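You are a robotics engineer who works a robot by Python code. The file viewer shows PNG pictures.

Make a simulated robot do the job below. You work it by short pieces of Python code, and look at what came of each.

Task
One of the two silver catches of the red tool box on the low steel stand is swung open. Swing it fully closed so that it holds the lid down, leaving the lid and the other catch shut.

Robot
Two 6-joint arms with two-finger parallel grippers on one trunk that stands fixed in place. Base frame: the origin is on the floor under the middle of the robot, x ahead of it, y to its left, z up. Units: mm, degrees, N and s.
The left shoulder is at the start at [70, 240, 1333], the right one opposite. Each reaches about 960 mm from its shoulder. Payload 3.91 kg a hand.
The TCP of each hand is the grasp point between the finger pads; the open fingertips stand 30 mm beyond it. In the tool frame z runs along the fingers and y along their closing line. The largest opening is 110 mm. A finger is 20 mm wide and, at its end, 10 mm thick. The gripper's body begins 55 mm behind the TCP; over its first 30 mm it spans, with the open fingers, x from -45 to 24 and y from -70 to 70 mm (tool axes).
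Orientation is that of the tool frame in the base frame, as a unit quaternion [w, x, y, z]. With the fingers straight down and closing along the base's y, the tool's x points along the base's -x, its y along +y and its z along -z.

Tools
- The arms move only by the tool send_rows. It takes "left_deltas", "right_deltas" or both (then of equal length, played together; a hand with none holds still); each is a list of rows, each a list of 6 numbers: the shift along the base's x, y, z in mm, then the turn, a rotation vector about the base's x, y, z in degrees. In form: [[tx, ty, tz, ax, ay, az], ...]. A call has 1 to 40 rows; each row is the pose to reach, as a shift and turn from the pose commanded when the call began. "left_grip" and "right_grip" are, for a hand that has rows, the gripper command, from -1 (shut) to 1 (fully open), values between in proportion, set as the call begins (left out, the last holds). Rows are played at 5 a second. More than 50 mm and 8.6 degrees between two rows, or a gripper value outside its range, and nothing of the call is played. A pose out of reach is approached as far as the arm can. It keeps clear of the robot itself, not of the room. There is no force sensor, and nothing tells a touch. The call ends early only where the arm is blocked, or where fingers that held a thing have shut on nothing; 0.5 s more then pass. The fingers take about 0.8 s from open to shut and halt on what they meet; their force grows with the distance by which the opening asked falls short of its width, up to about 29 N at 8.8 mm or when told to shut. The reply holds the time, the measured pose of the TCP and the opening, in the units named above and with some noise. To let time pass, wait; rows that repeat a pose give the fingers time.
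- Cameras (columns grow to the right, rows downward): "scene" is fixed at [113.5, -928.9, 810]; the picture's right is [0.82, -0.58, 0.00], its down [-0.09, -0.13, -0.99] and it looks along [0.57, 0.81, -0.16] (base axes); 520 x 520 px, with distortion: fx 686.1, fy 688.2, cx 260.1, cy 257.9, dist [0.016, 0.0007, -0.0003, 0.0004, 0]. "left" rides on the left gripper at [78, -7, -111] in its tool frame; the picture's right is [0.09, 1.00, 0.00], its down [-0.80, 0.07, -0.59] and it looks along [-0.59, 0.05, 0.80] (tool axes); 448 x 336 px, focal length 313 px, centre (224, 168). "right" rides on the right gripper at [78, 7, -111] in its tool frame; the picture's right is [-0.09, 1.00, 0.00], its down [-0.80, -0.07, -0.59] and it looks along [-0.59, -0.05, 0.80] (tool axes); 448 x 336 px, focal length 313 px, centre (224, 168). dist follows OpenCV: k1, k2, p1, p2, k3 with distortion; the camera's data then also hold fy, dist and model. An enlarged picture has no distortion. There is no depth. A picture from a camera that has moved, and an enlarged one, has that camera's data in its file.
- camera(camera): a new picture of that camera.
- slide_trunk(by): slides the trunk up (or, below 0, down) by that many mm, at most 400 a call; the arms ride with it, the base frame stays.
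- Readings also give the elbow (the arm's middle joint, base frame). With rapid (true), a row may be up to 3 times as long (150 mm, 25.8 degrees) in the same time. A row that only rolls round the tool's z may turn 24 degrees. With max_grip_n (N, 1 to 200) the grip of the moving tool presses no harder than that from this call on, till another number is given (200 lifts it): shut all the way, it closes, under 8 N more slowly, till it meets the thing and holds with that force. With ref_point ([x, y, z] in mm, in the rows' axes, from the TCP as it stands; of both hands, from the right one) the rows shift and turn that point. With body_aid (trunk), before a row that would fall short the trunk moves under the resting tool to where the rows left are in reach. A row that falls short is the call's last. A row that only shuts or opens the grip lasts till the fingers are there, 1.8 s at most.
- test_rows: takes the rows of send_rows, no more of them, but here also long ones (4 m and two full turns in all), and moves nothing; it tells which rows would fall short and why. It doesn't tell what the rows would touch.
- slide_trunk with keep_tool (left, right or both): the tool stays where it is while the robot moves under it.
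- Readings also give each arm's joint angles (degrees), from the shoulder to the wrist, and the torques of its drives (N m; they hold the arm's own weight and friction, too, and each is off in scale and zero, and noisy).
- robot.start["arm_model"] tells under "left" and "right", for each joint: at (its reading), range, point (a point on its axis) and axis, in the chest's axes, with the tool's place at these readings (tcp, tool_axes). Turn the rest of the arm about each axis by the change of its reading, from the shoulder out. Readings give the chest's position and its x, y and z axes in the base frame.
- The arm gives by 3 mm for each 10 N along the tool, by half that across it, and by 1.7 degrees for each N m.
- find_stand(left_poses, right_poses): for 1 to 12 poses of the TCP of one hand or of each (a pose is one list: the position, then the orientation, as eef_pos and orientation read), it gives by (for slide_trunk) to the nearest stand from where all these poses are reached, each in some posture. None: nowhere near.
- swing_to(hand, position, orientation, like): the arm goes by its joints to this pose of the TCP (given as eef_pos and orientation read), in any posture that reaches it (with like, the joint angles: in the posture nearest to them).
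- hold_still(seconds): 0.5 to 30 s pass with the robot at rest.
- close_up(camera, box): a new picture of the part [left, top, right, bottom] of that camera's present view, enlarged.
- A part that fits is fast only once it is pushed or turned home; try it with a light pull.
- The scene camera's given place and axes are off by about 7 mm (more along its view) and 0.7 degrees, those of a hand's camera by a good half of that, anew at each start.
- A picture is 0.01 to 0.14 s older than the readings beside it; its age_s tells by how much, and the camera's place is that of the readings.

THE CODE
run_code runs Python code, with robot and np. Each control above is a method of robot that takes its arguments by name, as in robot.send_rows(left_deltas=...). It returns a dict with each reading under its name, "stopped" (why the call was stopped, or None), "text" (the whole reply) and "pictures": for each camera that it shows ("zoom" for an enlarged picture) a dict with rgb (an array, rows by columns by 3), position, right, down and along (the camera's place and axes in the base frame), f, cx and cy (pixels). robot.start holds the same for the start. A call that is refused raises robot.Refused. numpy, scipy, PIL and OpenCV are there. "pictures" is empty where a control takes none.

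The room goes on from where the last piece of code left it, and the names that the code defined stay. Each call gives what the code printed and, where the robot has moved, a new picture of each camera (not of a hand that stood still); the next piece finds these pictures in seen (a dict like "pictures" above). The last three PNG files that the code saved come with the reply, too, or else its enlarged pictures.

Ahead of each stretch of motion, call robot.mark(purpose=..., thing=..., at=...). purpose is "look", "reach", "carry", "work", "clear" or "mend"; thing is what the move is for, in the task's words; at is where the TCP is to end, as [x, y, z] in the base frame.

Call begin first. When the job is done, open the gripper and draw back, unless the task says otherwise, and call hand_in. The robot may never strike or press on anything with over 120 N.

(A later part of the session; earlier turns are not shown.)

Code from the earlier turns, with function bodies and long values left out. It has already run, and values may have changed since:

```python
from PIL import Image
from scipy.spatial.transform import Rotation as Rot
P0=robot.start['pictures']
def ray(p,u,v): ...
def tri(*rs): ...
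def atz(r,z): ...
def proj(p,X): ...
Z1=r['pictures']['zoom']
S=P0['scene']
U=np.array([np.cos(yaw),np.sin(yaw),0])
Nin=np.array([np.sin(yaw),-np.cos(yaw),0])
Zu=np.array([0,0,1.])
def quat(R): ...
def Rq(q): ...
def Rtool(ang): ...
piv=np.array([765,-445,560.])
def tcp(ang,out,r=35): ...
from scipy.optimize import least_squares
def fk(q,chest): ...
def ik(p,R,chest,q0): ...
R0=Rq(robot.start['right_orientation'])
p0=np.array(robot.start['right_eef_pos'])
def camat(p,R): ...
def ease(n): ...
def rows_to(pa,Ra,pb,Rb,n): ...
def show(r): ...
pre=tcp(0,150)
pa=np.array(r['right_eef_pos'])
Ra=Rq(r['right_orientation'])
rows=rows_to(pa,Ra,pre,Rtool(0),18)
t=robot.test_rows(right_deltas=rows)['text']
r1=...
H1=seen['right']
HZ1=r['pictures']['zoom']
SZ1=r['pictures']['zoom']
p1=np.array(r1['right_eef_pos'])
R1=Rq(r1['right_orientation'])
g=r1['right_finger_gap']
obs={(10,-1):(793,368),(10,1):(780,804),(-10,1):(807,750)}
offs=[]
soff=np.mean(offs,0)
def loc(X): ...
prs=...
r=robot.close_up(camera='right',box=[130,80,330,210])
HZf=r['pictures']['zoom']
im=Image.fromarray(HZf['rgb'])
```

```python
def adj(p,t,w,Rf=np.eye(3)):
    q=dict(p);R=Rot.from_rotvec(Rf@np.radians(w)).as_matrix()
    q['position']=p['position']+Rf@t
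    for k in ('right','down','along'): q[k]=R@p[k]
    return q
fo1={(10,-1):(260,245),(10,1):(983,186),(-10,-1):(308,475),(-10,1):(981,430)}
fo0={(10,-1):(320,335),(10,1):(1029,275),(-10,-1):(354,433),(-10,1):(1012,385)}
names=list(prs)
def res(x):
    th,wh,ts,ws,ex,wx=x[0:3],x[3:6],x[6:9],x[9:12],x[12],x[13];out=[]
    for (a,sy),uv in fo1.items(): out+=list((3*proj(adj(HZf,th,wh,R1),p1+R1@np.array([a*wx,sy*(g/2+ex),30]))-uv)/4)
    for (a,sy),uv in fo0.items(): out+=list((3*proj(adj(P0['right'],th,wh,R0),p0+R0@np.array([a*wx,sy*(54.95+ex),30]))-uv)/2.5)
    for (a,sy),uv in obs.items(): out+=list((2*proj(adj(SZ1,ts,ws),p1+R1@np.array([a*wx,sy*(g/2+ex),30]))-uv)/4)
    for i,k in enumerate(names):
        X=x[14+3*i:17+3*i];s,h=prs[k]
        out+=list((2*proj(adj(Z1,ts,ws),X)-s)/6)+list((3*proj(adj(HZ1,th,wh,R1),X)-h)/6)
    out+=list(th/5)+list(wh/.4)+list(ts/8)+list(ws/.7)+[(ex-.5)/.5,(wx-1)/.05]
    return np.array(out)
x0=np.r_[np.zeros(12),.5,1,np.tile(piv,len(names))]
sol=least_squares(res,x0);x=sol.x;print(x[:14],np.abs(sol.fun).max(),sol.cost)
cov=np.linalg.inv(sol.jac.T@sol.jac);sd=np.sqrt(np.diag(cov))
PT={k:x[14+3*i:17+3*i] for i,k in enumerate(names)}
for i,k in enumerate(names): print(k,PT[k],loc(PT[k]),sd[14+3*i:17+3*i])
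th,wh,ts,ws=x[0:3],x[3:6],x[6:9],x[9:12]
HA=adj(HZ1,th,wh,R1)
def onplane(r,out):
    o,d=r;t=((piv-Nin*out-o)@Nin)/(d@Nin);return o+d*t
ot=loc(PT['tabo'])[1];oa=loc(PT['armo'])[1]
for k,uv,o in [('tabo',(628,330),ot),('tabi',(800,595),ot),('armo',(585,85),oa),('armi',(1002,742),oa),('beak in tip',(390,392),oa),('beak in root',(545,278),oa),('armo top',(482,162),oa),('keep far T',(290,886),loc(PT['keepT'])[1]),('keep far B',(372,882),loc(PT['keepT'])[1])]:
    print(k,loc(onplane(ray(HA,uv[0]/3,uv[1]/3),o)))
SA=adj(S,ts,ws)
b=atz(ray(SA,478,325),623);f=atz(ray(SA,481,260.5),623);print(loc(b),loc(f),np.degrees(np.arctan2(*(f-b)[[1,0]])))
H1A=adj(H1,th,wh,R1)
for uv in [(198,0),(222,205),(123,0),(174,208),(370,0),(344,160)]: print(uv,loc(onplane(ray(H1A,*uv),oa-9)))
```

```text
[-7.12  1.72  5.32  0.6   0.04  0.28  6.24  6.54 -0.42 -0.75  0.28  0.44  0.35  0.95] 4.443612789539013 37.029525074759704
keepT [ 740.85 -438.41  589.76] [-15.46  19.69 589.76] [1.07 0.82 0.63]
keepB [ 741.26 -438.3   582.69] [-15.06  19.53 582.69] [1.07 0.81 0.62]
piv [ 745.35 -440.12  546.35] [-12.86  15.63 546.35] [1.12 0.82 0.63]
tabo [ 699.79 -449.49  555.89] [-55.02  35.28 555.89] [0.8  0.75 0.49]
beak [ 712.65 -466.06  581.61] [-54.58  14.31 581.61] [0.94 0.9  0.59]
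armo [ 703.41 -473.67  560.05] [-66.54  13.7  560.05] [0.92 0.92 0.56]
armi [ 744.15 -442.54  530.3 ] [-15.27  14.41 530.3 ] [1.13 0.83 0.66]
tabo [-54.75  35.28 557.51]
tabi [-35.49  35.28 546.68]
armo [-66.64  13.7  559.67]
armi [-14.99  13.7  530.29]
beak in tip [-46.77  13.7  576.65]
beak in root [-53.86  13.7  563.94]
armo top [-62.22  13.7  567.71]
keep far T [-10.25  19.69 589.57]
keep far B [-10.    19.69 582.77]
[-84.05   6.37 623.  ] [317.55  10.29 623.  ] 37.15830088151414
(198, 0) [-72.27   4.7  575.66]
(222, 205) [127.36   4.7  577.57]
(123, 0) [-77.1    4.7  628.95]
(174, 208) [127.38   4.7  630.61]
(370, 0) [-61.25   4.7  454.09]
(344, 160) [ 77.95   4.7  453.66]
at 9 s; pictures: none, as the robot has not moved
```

```python
print(sol.fun[:22]);print(sol.fun[22:50].reshape(-1,4))
def world(u,out,z):
    X=piv+U*u-Nin*out;X[2]=z;return X
near=world(-46,88,552)
robot.mark(purpose='reach',thing='tab of the open silver catch',at=[float(v) for v in world(-46,53.5,552)])
rows=rows_to(pre,Rtool(0),near,Rtool(30),7)
r=robot.send_rows(right_deltas=rows,right_grip=-0.45);show(r);r2=r
cmd_p,cmd_R=near,Rtool(30)
print(loc(np.array(r['right_eef_pos'])))
```

```text
[ 0.31  0.33  1.34 -0.04  0.91  0.99  1.48 -0.54 -1.23 -0.67 -2.8   0.12 -0.89  0.23 -1.83 -0.24  0.34  0.42 -0.43  0.56 -0.2   0.42]
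[[ 0.05  0.34 -0.34  0.16]
 [ 0.12  0.91 -0.9   0.41]
 [-0.    0.17 -0.17  0.07]
 [ 0.08 -4.44  3.86 -1.58]
 [ 0.06  0.84 -0.81  0.35]
 [-0.02  0.91 -0.85  0.34]
 [ 0.01 -0.11  0.11 -0.04]]
t 10.6
stopped None
right_eef_pos [674.6, -401.2, 551.8]
right_orientation [-0.041, 0.387, -0.591, 0.706]
right_finger_gap 30.2
right_joint angles [17.3, 0.8, 0.0, 60.9, -98.3, -53.9, -15.0]
right_joint torques [15.97, 2.22, 1.11, 8.43, -0.76, -0.13, -0.12]
chest position [3.3, -0.3, 1030.9]
[-46.46  89.06 551.8 ]
at 11 s; pictures: scene, right
```

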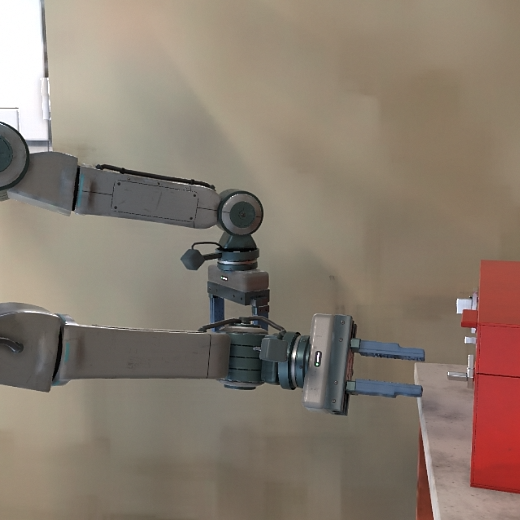

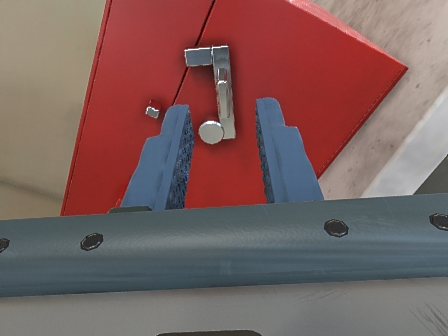

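```python
H2=seen['right'];p2=np.array(r2['right_eef_pos']);R2=Rq(r2['right_orientation']);g2=r2['right_finger_gap']
r=robot.close_up(camera='right',box=[125,35,285,155]);HZ2=r['pictures']['zoom']
im=Image.fromarray(HZ2['rgb']);im.resize((im.width*3,im.height*3),Image.LANCZOS).save('hz.png')
r=robot.close_up(camera='scene',box=[395,320,485,410]);SZ2=r['pictures']['zoom']
Image.fromarray(SZ2['rgb']).resize((1040,1040),Image.LANCZOS).save('sz.png')
for k in PT: print(k,3*proj(adj(HZ2,th,wh,R2),PT[k]),2*proj(adj(SZ2,ts,ws),PT[k]))
for a in (10,-10):
  for sy in (-1,1): print(a,sy,3*proj(adj(HZ2,th,wh,R2),p2+R2@np.array([a,sy*g2/2,30])),2*proj(adj(SZ2,ts,ws),p2+R2@np.array([a,sy*g2/2,30])))
print(R2.T@(HZ2['position']-p2),R1.T@(HZ1['position']-p1),R1.T@(HZf['position']-p1),R0.T@(P0['right']['position']-p0))
```

```text
keepT [192.55 623.26] [812.45 199.4 ]
keepB [284.46 663.75] [810.42 268.11]
piv [728.96 840.84] [832.41 619.93]
tabo [839.85 417.77] [605.   641.94]
beak [491.71 149.87] [851.37 401.52]
armo [858.29 118.98] [840.86 664.56]
armi [926.31 882.78] [835.56 784.19]
10 -1 [552.45 593.96] [361.14 450.35]
10 1 [1093.89  549.51] [334.34 762.57]
-10 -1 [604.26 898.09] [373.18 495.37]
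-10 1 [1105.52  860.82] [347.15 800.93]
[  79.27    6.33 -110.73] [  77.56    6.38 -109.41] [  77.56    6.38 -109.41] [  78.09    7.38 -111.89]
at 11 s; pictures: hz.png, sz.png
```

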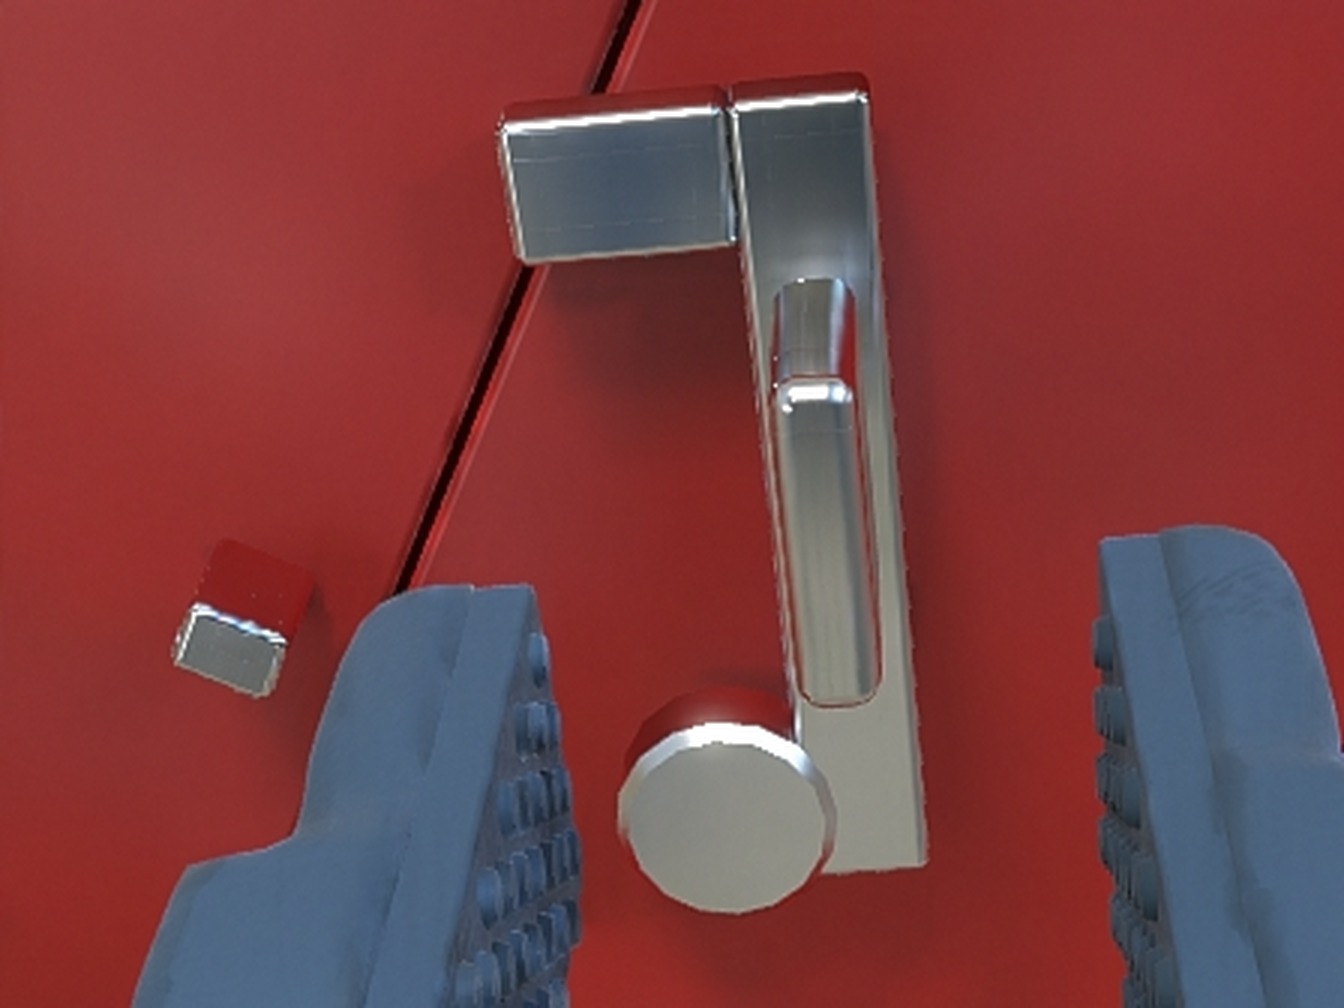

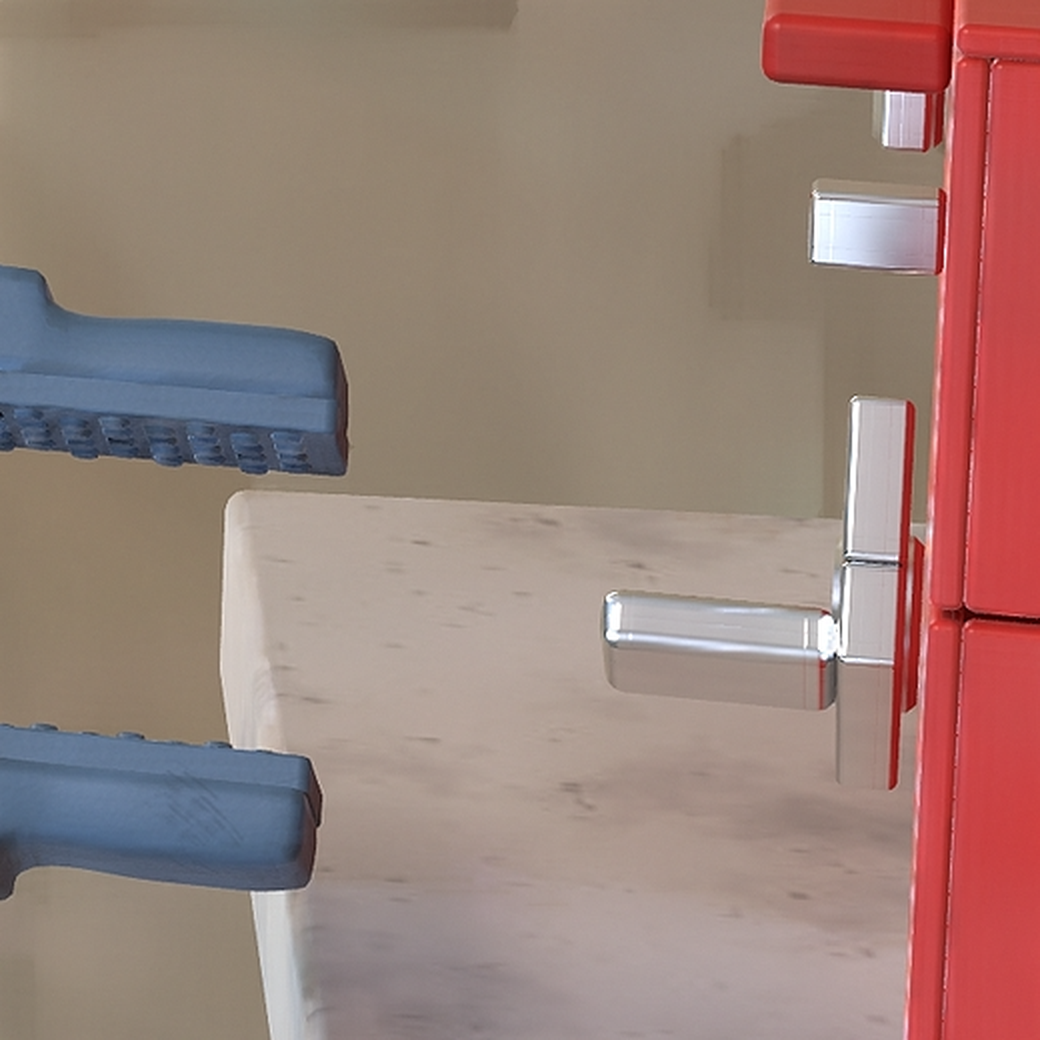

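```python
rd=[robot.camera(camera='right') for _ in range(4)]
for q in rd: print(q.get('right_eef_pos'),q['pictures']['right']['position'])
mount={k:R2.T@H2[k] for k in ('right','down','along')}
print(mount)
def hc(p,pp,RR,th,wh):
    q=dict(p);c=camat(pp,RR)
    for k in ('position','right','down','along'): q[k]=c[k]
    return adj(q,th,wh,RR)
prs['tabo']=((333,718),(628,333))
h2={'keepT':(194,607),'keepB':(288,643),'piv':(727,820),'tabo':(814,391),'beak':(501,127),'armo':(867,94),'armi':(927,863)}
fo2={(10,-1):(531,586),(10,1):(1100,539),(-10,-1):(581,880)}
so2={(10,-1):(335,428),(-10,-1):(346,475),(10,1):(309,757),(-10,1):(322,797)}
def res2(x):
    th,wh,ts,ws,ex,wx=x[0:3],x[3:6],x[6:9],x[9:12],x[12],x[13];d1,d2=x[-6:-3],x[-3:];out=[]
    a1,a2=p1+d1,p2+d2
    for (a,sy),uv in fo1.items(): out+=list((3*proj(hc(HZf,a1,R1,th,wh),a1+R1@np.array([a*wx,sy*(g/2+ex),30]))-uv)/4)
    for (a,sy),uv in fo2.items(): out+=list((3*proj(hc(HZ2,a2,R2,th,wh),a2+R2@np.array([a*wx,sy*(g2/2+ex),30]))-uv)/5)
    for (a,sy),uv in fo0.items(): out+=list((3*proj(hc(P0['right'],p0,R0,th,wh),p0+R0@np.array([a*wx,sy*(54.95+ex),30]))-uv)/2.5)
    for (a,sy),uv in obs.items(): out+=list((2*proj(adj(SZ1,ts,ws),a1+R1@np.array([a*wx,sy*(g/2+ex),30]))-uv)/4)
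    for (a,sy),uv in so2.items(): out+=list((2*proj(adj(SZ2,ts,ws),a2+R2@np.array([a*wx,sy*(g2/2+ex),30]))-uv)/4)
    for i,k in enumerate(names):
        X=x[14+3*i:17+3*i];s,h=prs[k]
        out+=list((2*proj(adj(Z1,ts,ws),X)-s)/6)+list((3*proj(hc(HZ1,a1,R1,th,wh),X)-h)/6)+list((3*proj(hc(HZ2,a2,R2,th,wh),X)-h2[k])/6)
    out+=list(th/5)+list(wh/.4)+list(ts/8)+list(ws/.7)+[(ex-.5)/.5,(wx-1)/.05]+list(d1/.8)+list(d2/.8)
    return np.array(out)
sol=least_squares(res2,np.r_[x[:35],np.zeros(6)]);x=sol.x;print(x[:14],x[-6:],np.abs(sol.fun).max(),sol.cost)
th,wh,ts,ws=x[0:3],x[3:6],x[6:9],x[9:12]
PT={k:x[14+3*i:17+3*i] for i,k in enumerate(names)}
for k in names: print(k,loc(PT[k]))
a2=p2+x[-3:];print('tcp',loc(a2))
HA=hc(HZ2,a2,R2,th,wh);ot=loc(PT['tabo'])[1];oa=loc(PT['armo'])[1];ok=loc(PT['keepT'])[1]
for k,uv,o in [('tabo',(813,382),ot-.5),('tabi',(841,706),ot-.5),('armo',(867,94),oa),('armi',(927,863),oa),('beak in tip',(518,263),oa),('beak in root',(738,244),oa),('armo top',(732,108),oa),('keepc',(231,652),ok)]:
    print(k,loc(onplane(ray(HA,uv[0]/3,uv[1]/3),o)))
SA=adj(S,ts,ws)
b=atz(ray(SA,478,325),626);f=atz(ray(SA,481,260.5),626);print(loc(b),loc(f),np.degrees(np.arctan2(*(f-b)[[1,0]])))
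```

```text
None [ 550.9 -355.   585.7]
None [ 550.9 -355.   585.7]
None [ 550.9 -355.   585.7]
None [ 550.9 -355.   585.7]
{'right': array([-0.09,  1.  ,  0.  ]), 'down': array([-0.8 , -0.07, -0.59]), 'along': array([-0.59, -0.05,  0.8 ])}
[-5.65  0.02  3.74  0.24 -0.18  0.09 -5.2  -3.67 -2.31 -0.11  0.32  0.16  0.91  0.97] [ 0.51 -0.51  0.08 -0.45  0.55 -0.06] 1.129790803227492 7.690312311625991
keepT [-14.32  16.81 589.17]
keepB [-14.15  16.66 581.96]
piv [-12.07  12.97 544.98]
tabo [-54.59  33.14 556.81]
beak [-54.74  11.56 580.79]
armo [-67.14  11.16 558.89]
armi [-14.65  11.89 528.54]
tcp [-46.5   89.77 551.74]
tabo [-54.91  32.64 556.86]
tabi [-34.57  32.64 545.4 ]
armo [-67.36  11.16 558.73]
armi [-14.34  11.16 528.22]
beak in tip [-46.46  11.16 576.22]
beak in root [-54.27  11.16 562.61]
armo top [-62.62  11.16 566.72]
keepc [-11.74  16.81 585.56]
[-99.7    3.14 626.  ] [316.76   5.11 626.  ] 36.87193915623347
at 11 s; pictures: none, as the robot has not moved
```

```python
d=U*1.7+Nin*39+Zu*-0.6
robot.mark(purpose='reach',thing='tab of the open silver catch',at=[float(v) for v in a2+d])
r=robot.send_rows(right_deltas=[[float(v) for v in np.r_[d*s,0,0,0]] for s in ease(5)]);show(r)
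print(loc(np.array(r['right_eef_pos'])))
r=robot.send_rows(right_deltas=[[0,0,0,0,0,0]],right_grip=-1,max_grip_n=18);show(r);r3=r
print(loc(np.array(r['right_eef_pos'])))
def zooms(hb=[130,40,330,190],sb=[410,315,500,405]):
    a=robot.close_up(camera='right',box=hb)['pictures']['zoom']
    im=Image.fromarray(a['rgb']);im.resize((im.width*3,im.height*3),Image.LANCZOS).save('hz.png')
    b=robot.close_up(camera='scene',box=sb)['pictures']['zoom']
    Image.fromarray(b['rgb']).resize((1040,1040),Image.LANCZOS).save('sz.png')
    return a,b
HZ3,SZ3=zooms()
```

```text
t 12.1
stopped None
right_eef_pos [699.6, -432.1, 551.3]
right_orientation [-0.041, 0.387, -0.591, 0.707]
right_finger_gap 30.2
right_joint angles [21.8, 3.5, 0.0, 54.3, -97.9, -52.7, -12.0]
right_joint torques [17.45, 3.51, 0.97, 8.25, -0.76, -0.18, -0.06]
chest position [3.4, -0.4, 1030.9]
[-44.81  49.35 551.3 ]
t 14.0
stopped None
right_eef_pos [699.3, -432.1, 551.3]
right_orientation [-0.041, 0.388, -0.592, 0.705]
right_finger_gap 5.9
right_joint angles [21.7, 3.5, 0.0, 54.5, -97.6, -52.6, -12.4]
right_joint torques [16.87, 2.9, 1.07, 8.95, -0.89, -0.22, -0.09]
chest position [3.4, -0.5, 1030.9]
[-45.05  49.53 551.3 ]
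at 14 s; pictures: scene, right, hz.png, sz.png
```

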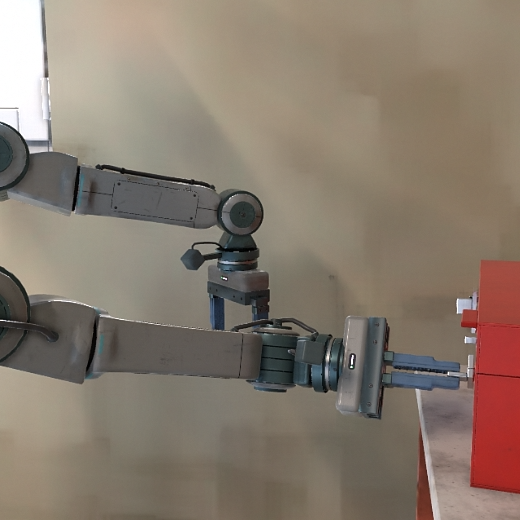

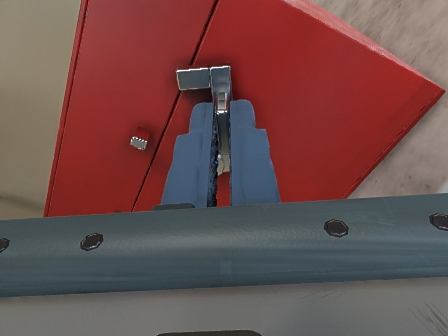

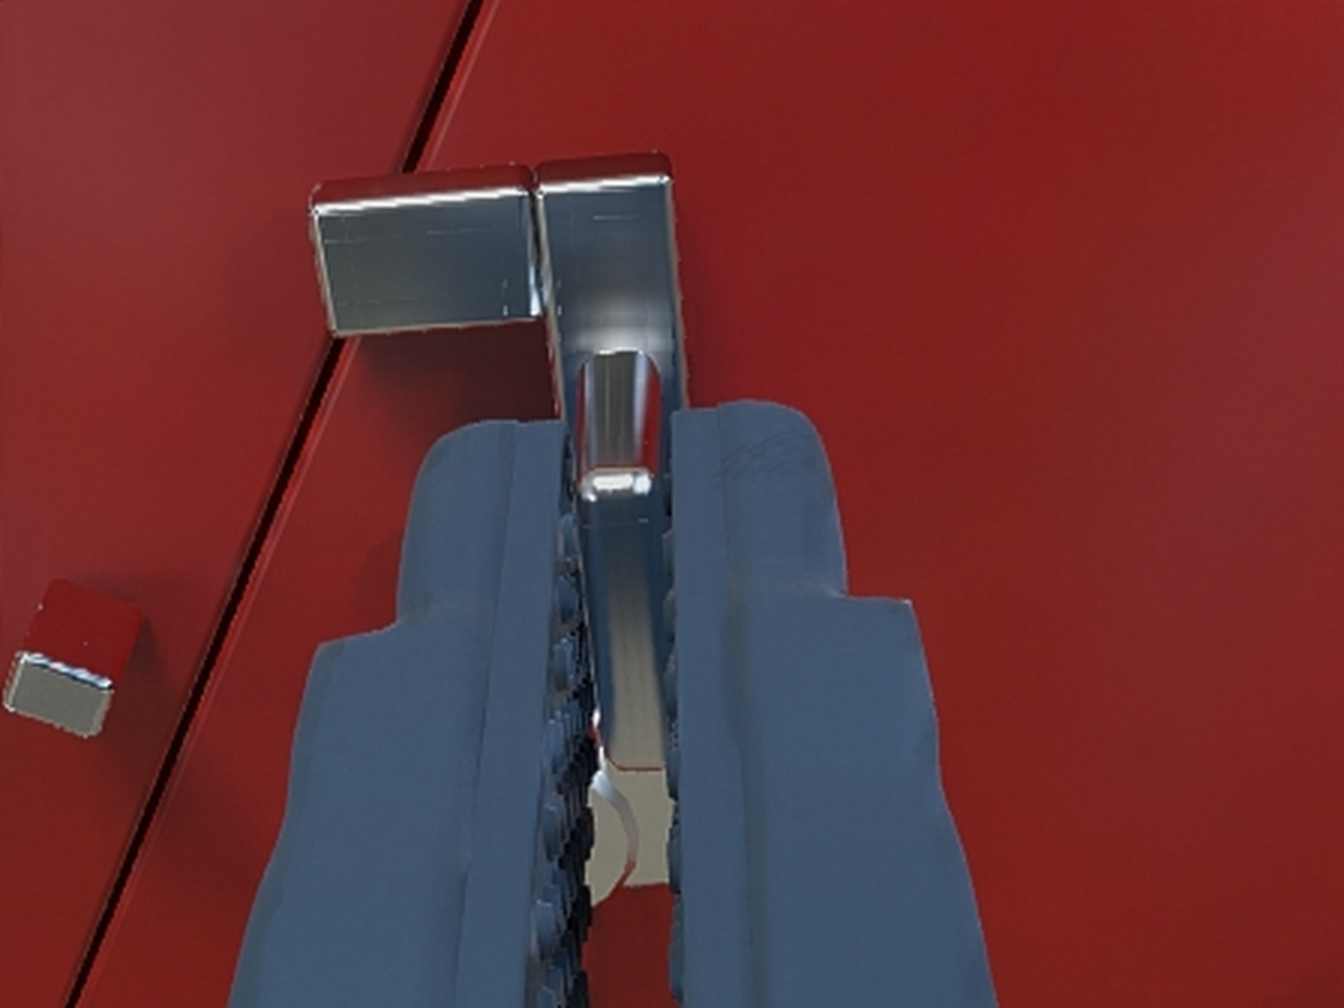

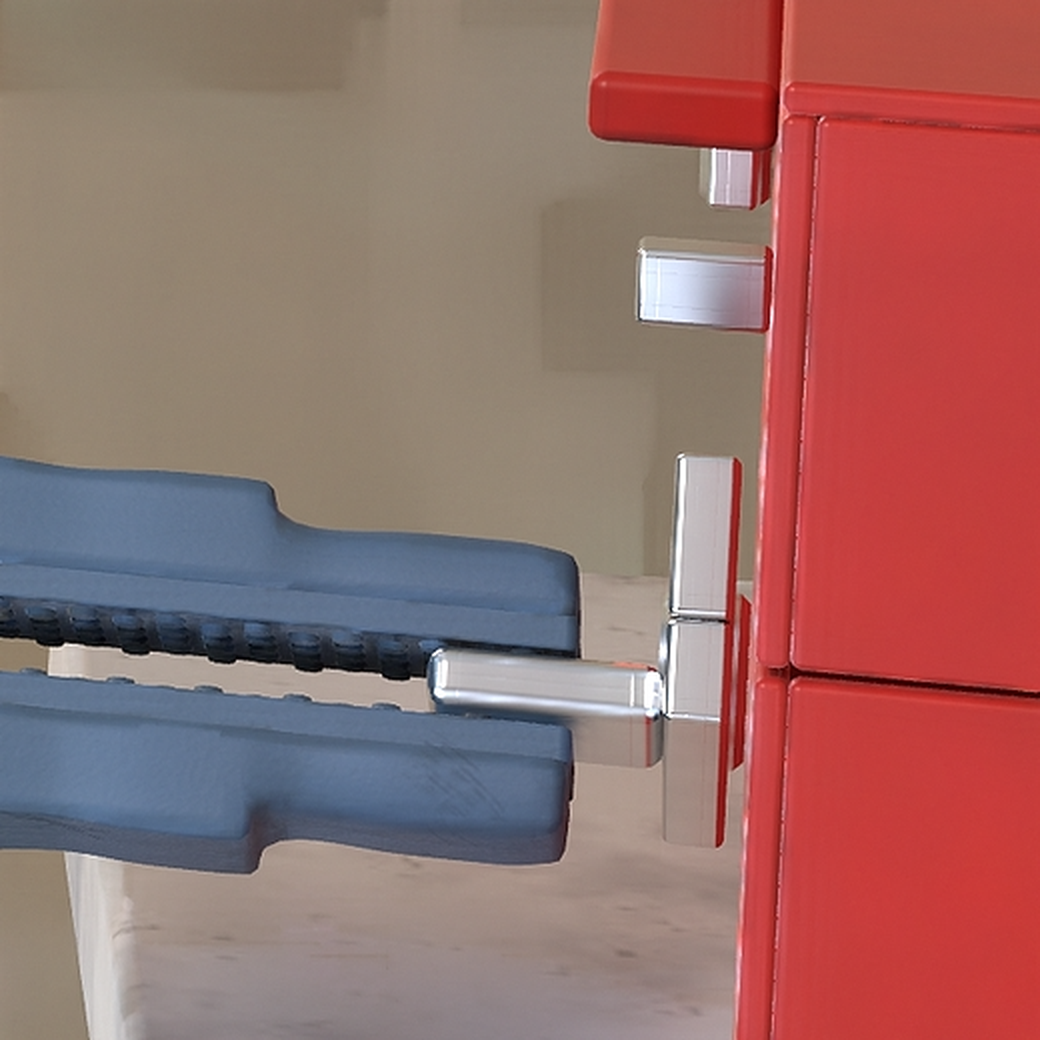

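```python
ref=U*32.9+Zu*-6.2
A=62
p3=np.array(r3['right_eef_pos'])
end=p3+ref-Rot.from_rotvec(-Nin*np.radians(A)).apply(ref)
robot.mark(purpose='work',thing='swing the open silver catch closed',at=[float(v) for v in end])
rows=[[0,0,0]+[float(v) for v in -Nin*A*s] for s in ease(14)]
r=robot.send_rows(right_deltas=rows,ref_point=[float(v) for v in ref]);show(r);r4=r
def ang(r):
    xx=Rq(r['right_orientation'])[:,0];return np.degrees(np.arctan2(xx[2],-xx@U))
print(loc(np.array(r['right_eef_pos'])),loc(end),ang(r))
HZ4,SZ4=zooms(sb=[410,300,500,390])
```

```text
t 17.2
stopped None
right_eef_pos [718.9, -418.4, 576.7]
right_orientation [0.324, 0.635, -0.309, 0.63]
right_finger_gap 6.1
right_joint angles [23.5, 2.4, 0.0, 56.0, -96.4, -52.6, -77.6]
right_joint torques [17.81, 0.92, 0.94, 8.7, -1.21, 0.18, -0.51]
chest position [3.2, -0.6, 1030.9]
[-21.15  48.84 576.7 ] [-22.13  49.53 577.06] 91.26714988406266
at 17 s; pictures: scene, right, hz.png, sz.png
```

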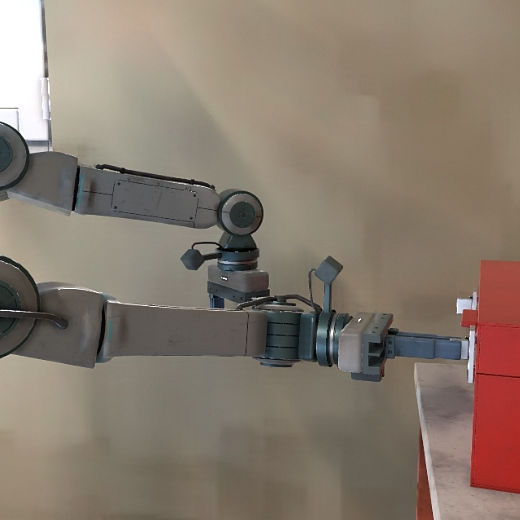

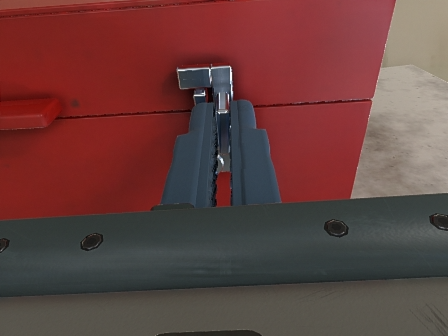

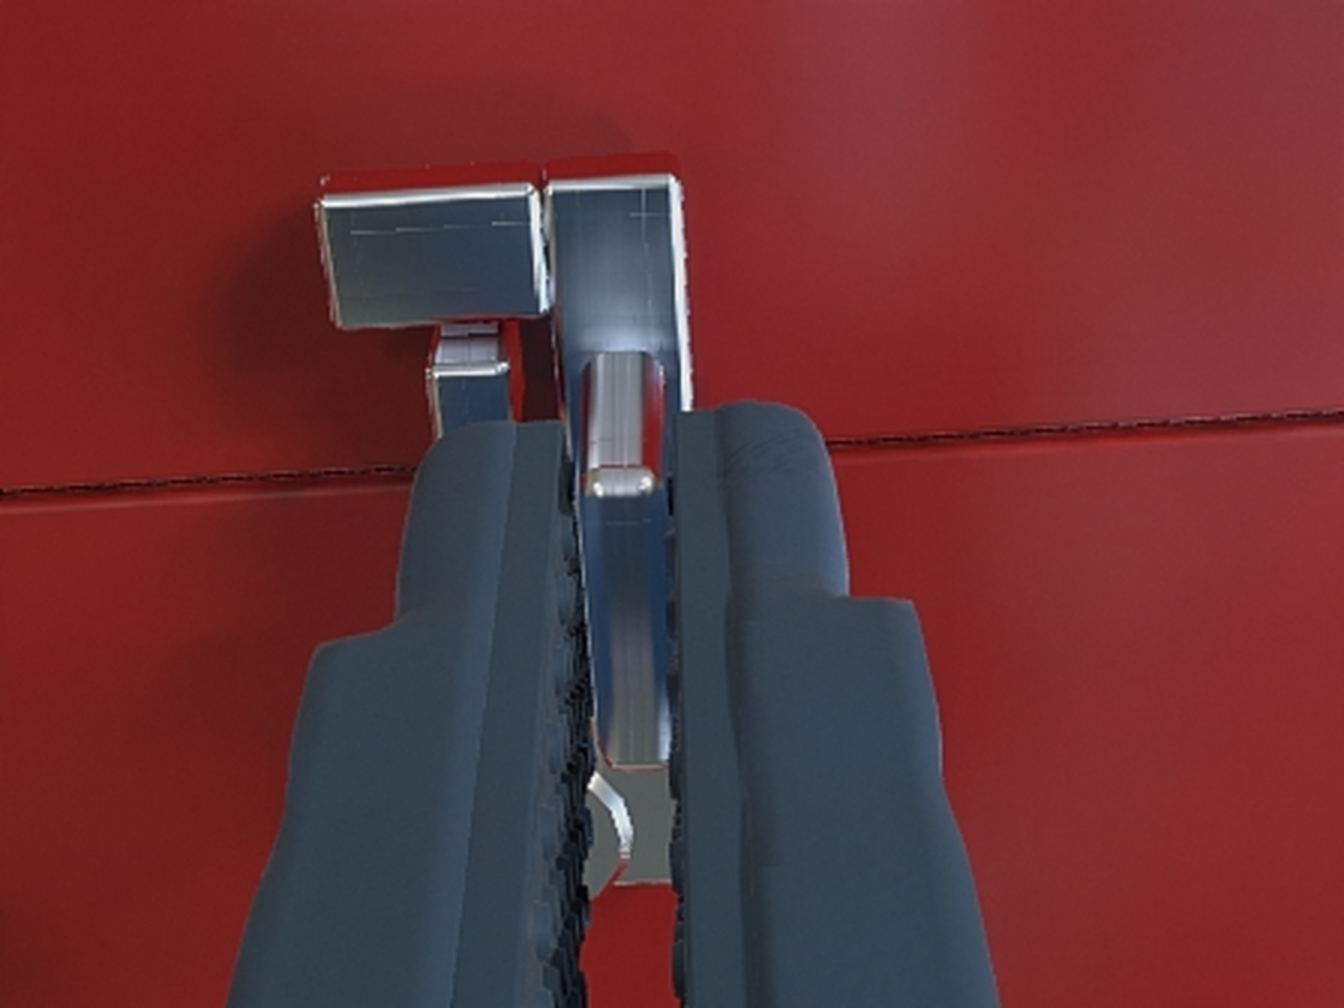

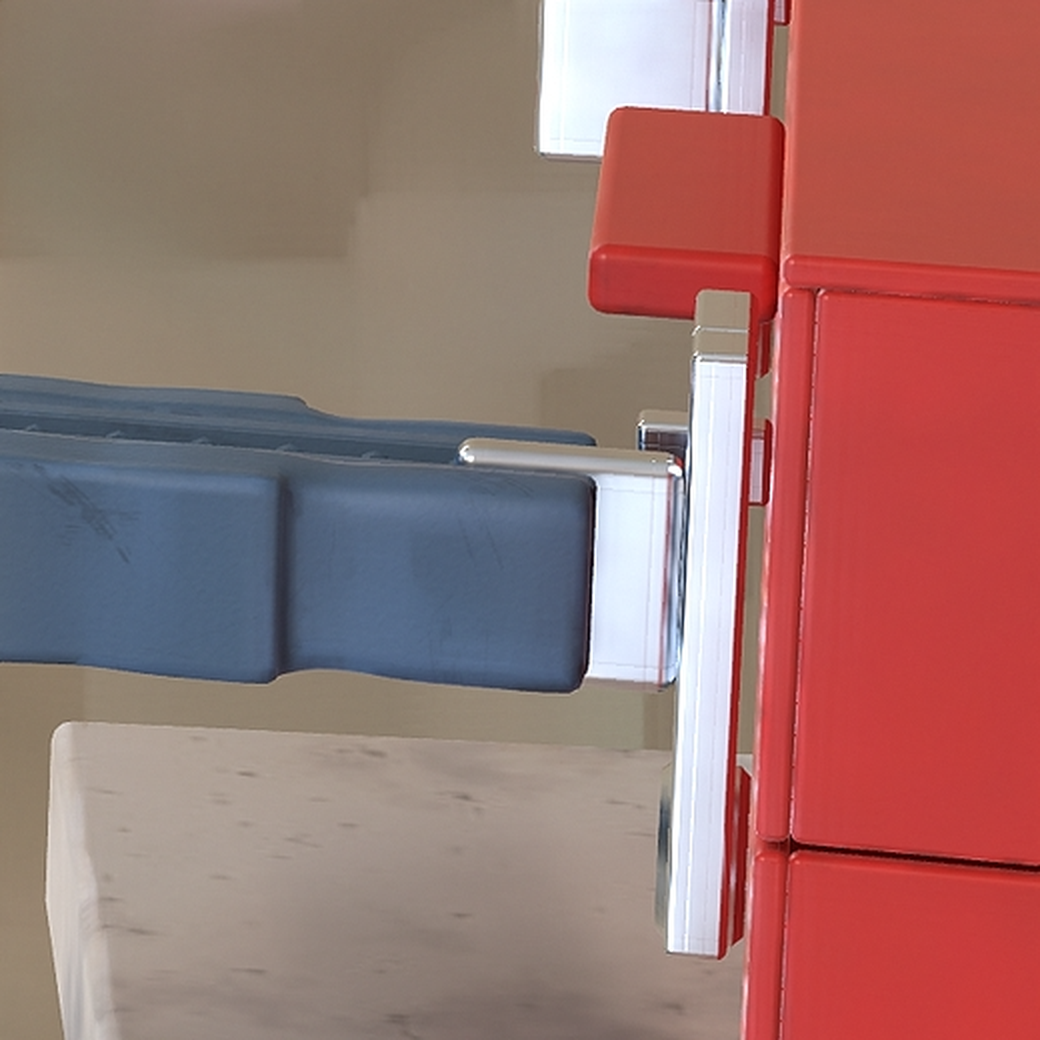

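```python
p4=np.array(r4['right_eef_pos']);R4=Rq(r4['right_orientation'])
HA=hc(HZ4,p4,R4,th,wh)
def L(uv,o,H=None): return loc(onplane(ray(H or HA,uv[0]/3,uv[1]/3),o))
def sl(a,b): return np.degrees(np.arctan2(b[2]-a[2],-(b[0]-a[0])))
print('seam',L((0,493),3),L((1344,412),3),sl(L((0,493),3),L((1344,412),3)))
print('top',sl(L((330,200),oa),L((668,181),oa)),'under',sl(L((340,329),oa),L((540,316),oa)))
print('keeper side',L((519,330),oa),'arm side',L((554,330),oa),'beak tip',L((335,328),oa))
```

```text
seam [ 29.86   3.   575.75] [-76.73   3.   576.12] 0.19462375746538627
top -0.39172816543550004 under 0.2801460591931896
keeper side [-13.88  11.16 590.12] arm side [-16.41  11.16 589.96] beak tip [ -0.61  11.16 591.1 ]
at 17 s; pictures: none, as the robot has not moved
```

```python
ref2=Rot.from_rotvec(-Nin*np.radians(A)).apply(ref)
end2=p4+ref2-Rot.from_rotvec(-Nin*np.radians(3)).apply(ref2)
robot.mark(purpose='work',thing='press the silver catch fully closed',at=[float(v) for v in end2])
rows=[[0,0,0]+[float(v) for v in -Nin*3*s] for s in (.5,1)]
r=robot.send_rows(right_deltas=rows,ref_point=[float(v) for v in ref2]);show(r);r5=r
print(loc(np.array(r['right_eef_pos'])),loc(end2),ang(r))
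HZ5,SZ5=zooms(sb=[410,300,500,390])
```

```text
t 18.5
stopped None
right_eef_pos [719.2, -418.0, 576.6]
right_orientation [0.34, 0.644, -0.291, 0.62]
right_finger_gap 7.1
right_joint angles [23.6, 2.3, 0.0, 55.8, -96.3, -52.6, -80.8]
right_joint torques [20.28, -0.02, 1.19, 8.42, -1.38, 0.92, -0.43]
chest position [2.5, -1.0, 1032.8]
[-20.67  48.98 576.6 ] [-19.46  48.84 577.18] 94.42305041574176
at 19 s; pictures: scene, right, hz.png, sz.png
```

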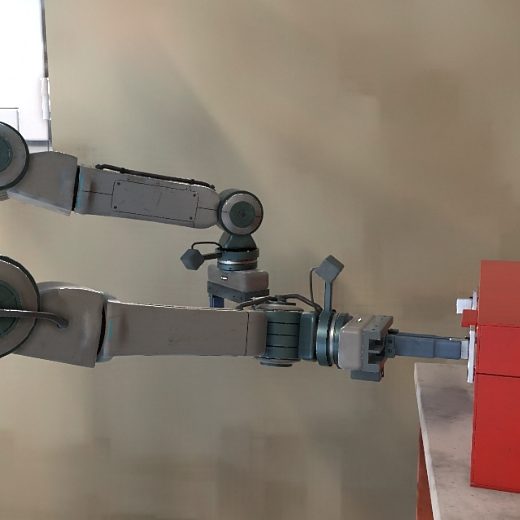

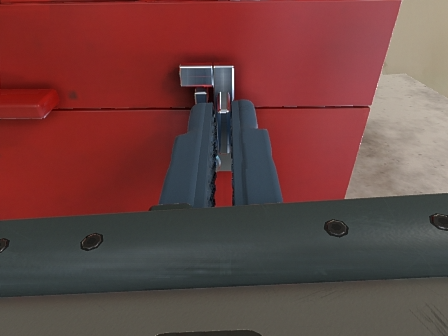

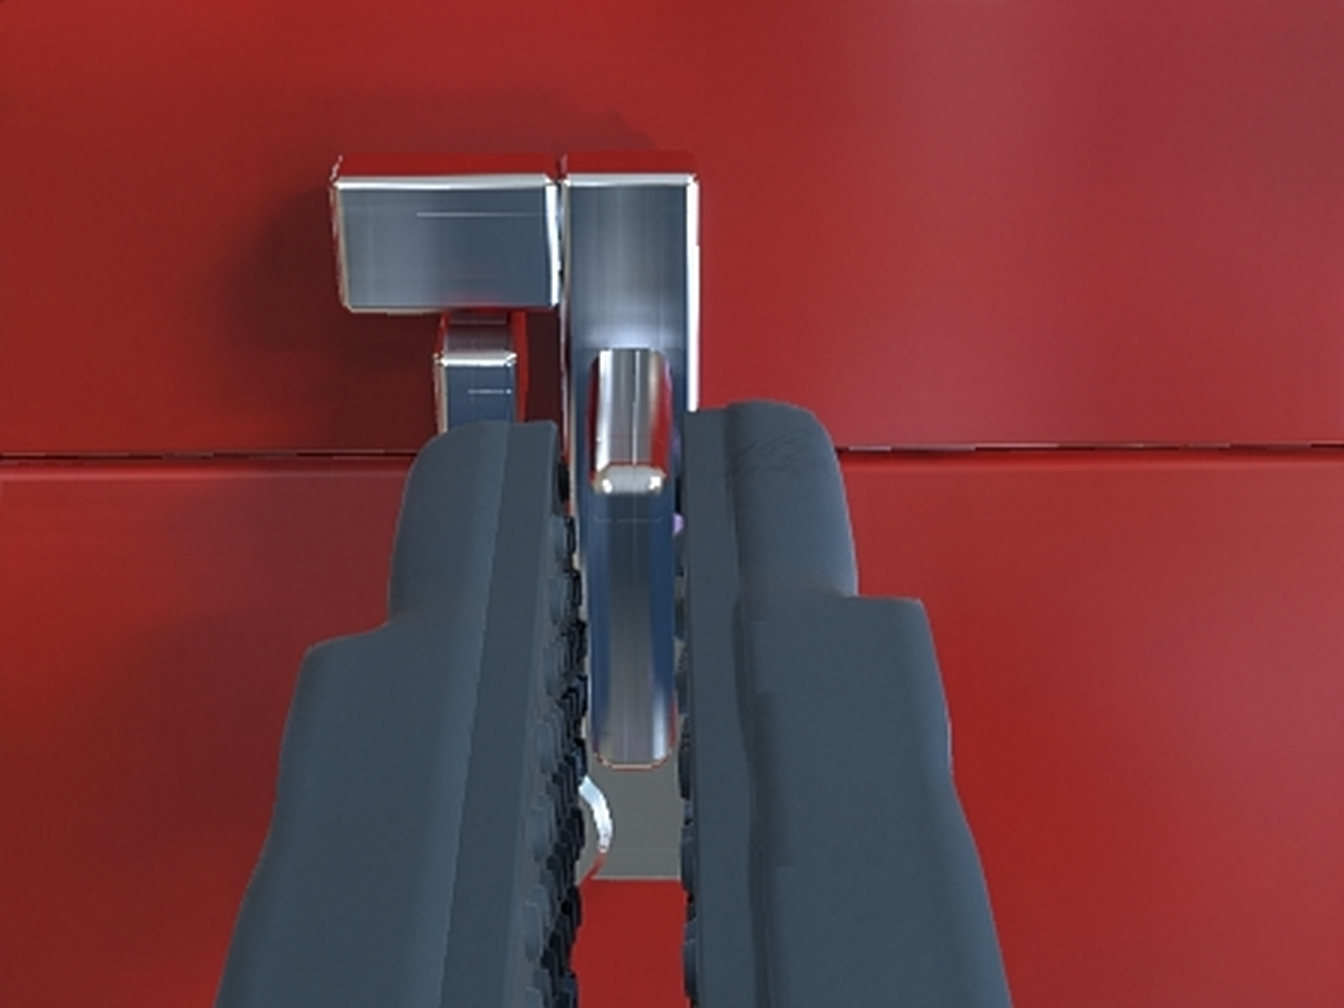

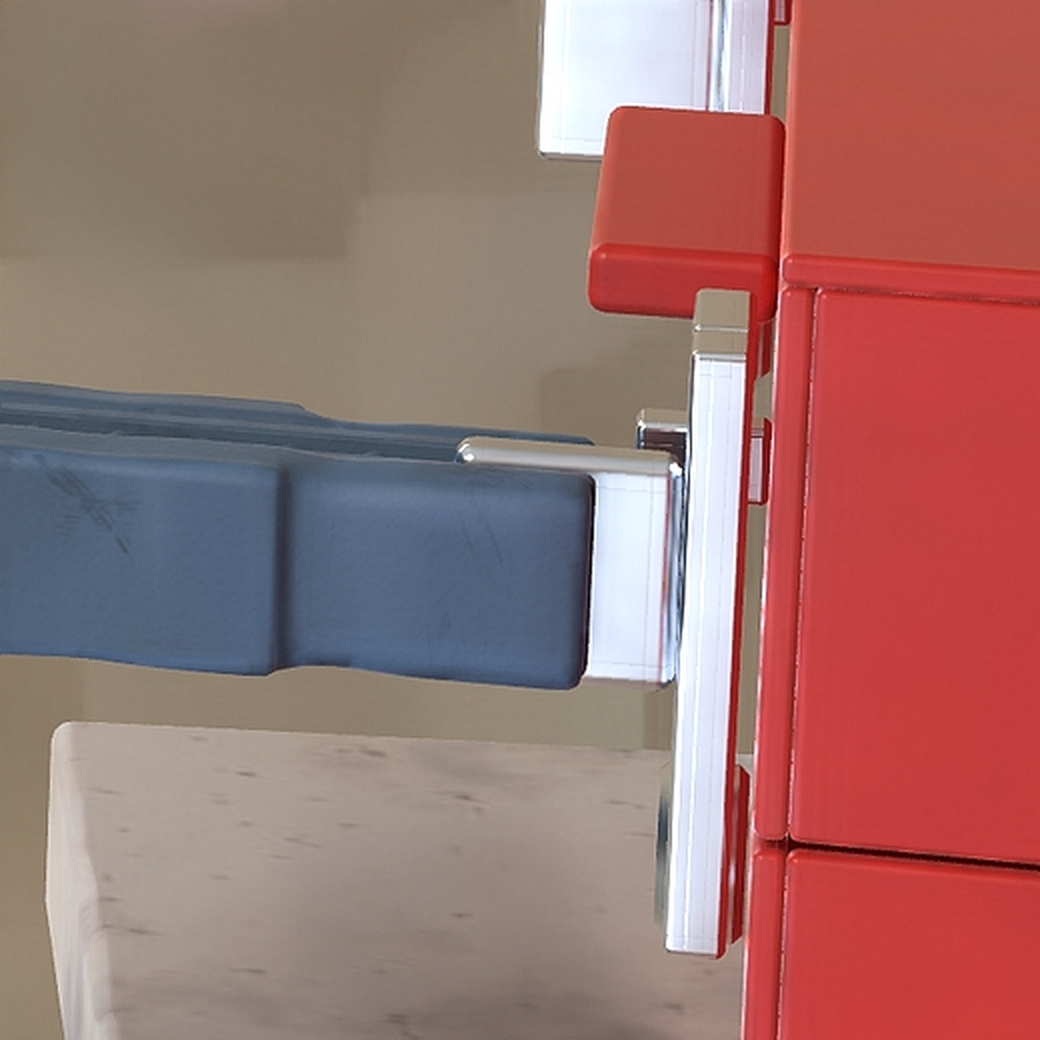

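```python
p5=np.array(r5['right_eef_pos']);d=-Nin*120
rows=[[float(v) for v in np.r_[d*s,0,0,0]] for s in ease(7)]
t=robot.test_rows(right_deltas=rows)['text'];print(t)
robot.mark(purpose='clear',thing='closed silver catch of the red tool box',at=[float(v) for v in p5+d])
r=robot.send_rows(right_deltas=[[0,0,0,0,0,0]],right_grip=0.0);show(r)
if 'every row' in t and r['right_finger_gap']>30:
    r=robot.send_rows(right_deltas=rows,right_grip=1);show(r);r6=r
HZ6,SZ6=zooms(hb=[140,0,300,120],sb=[400,275,520,395])
```

```text
every row is in reach
t 20.6
stopped None
right_eef_pos [718.9, -416.0, 578.1]
right_orientation [0.344, 0.645, -0.288, 0.619]
right_finger_gap 54.8
right_joint angles [23.8, 2.2, 0.0, 55.7, -96.5, -52.7, -81.3]
right_joint torques [18.4, 1.99, 1.17, 8.9, -0.77, -0.25, -0.12]
chest position [3.2, -0.7, 1030.6]
t 22.3
stopped None
right_eef_pos [647.9, -320.1, 579.1]
right_orientation [0.343, 0.646, -0.288, 0.618]
right_finger_gap 109.8
right_joint angles [12.5, -7.6, 0.0, 71.1, -101.8, -55.8, -87.3]
right_joint torques [13.71, -2.15, 1.14, 8.81, -0.97, -0.18, -0.03]
chest position [3.0, -1.6, 1032.5]
at 22 s; pictures: scene, right, hz.png, sz.png
```

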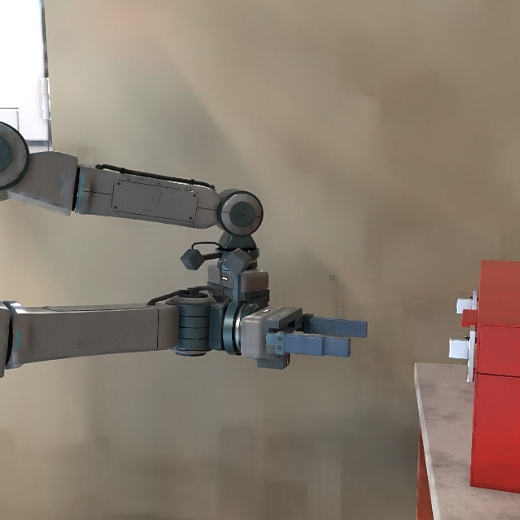

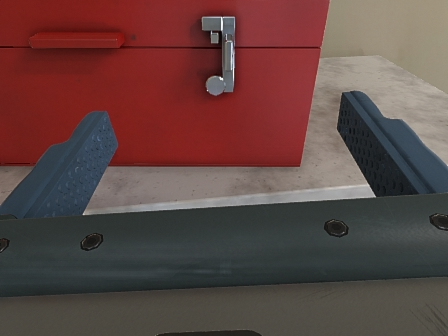

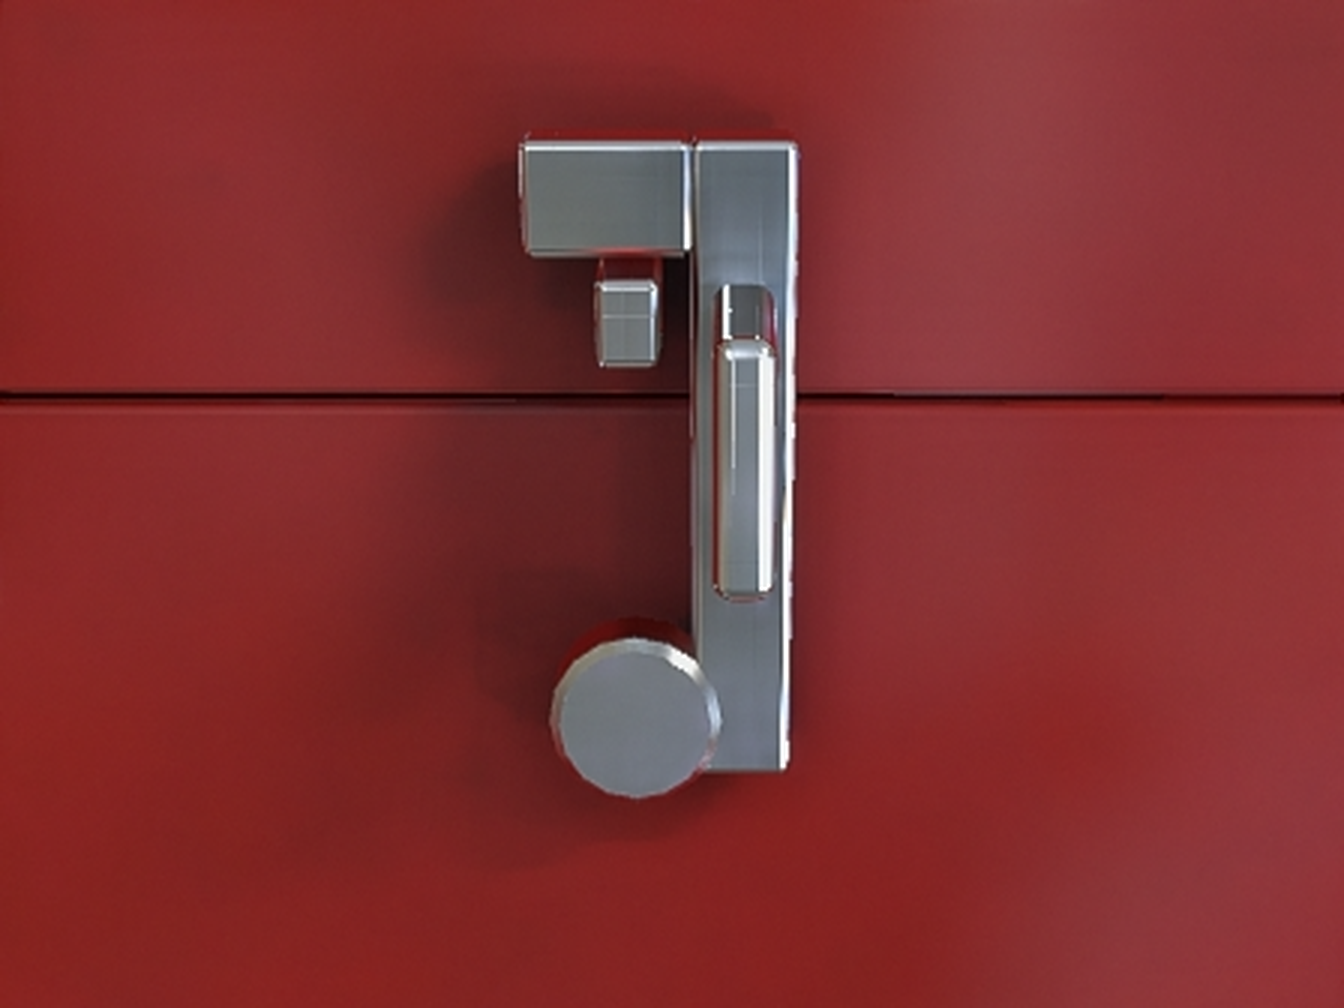

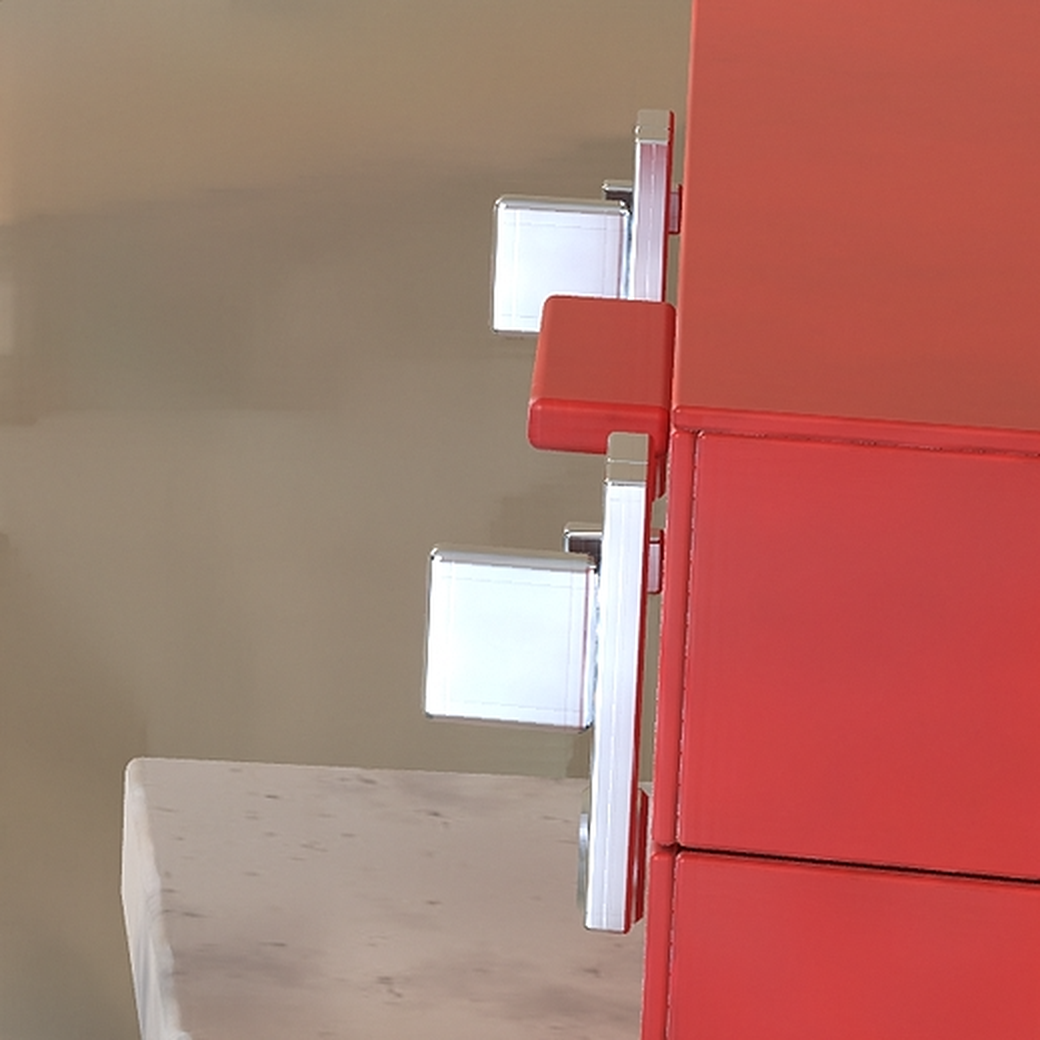

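Request:
hand_in()

```text
Handed in.
```

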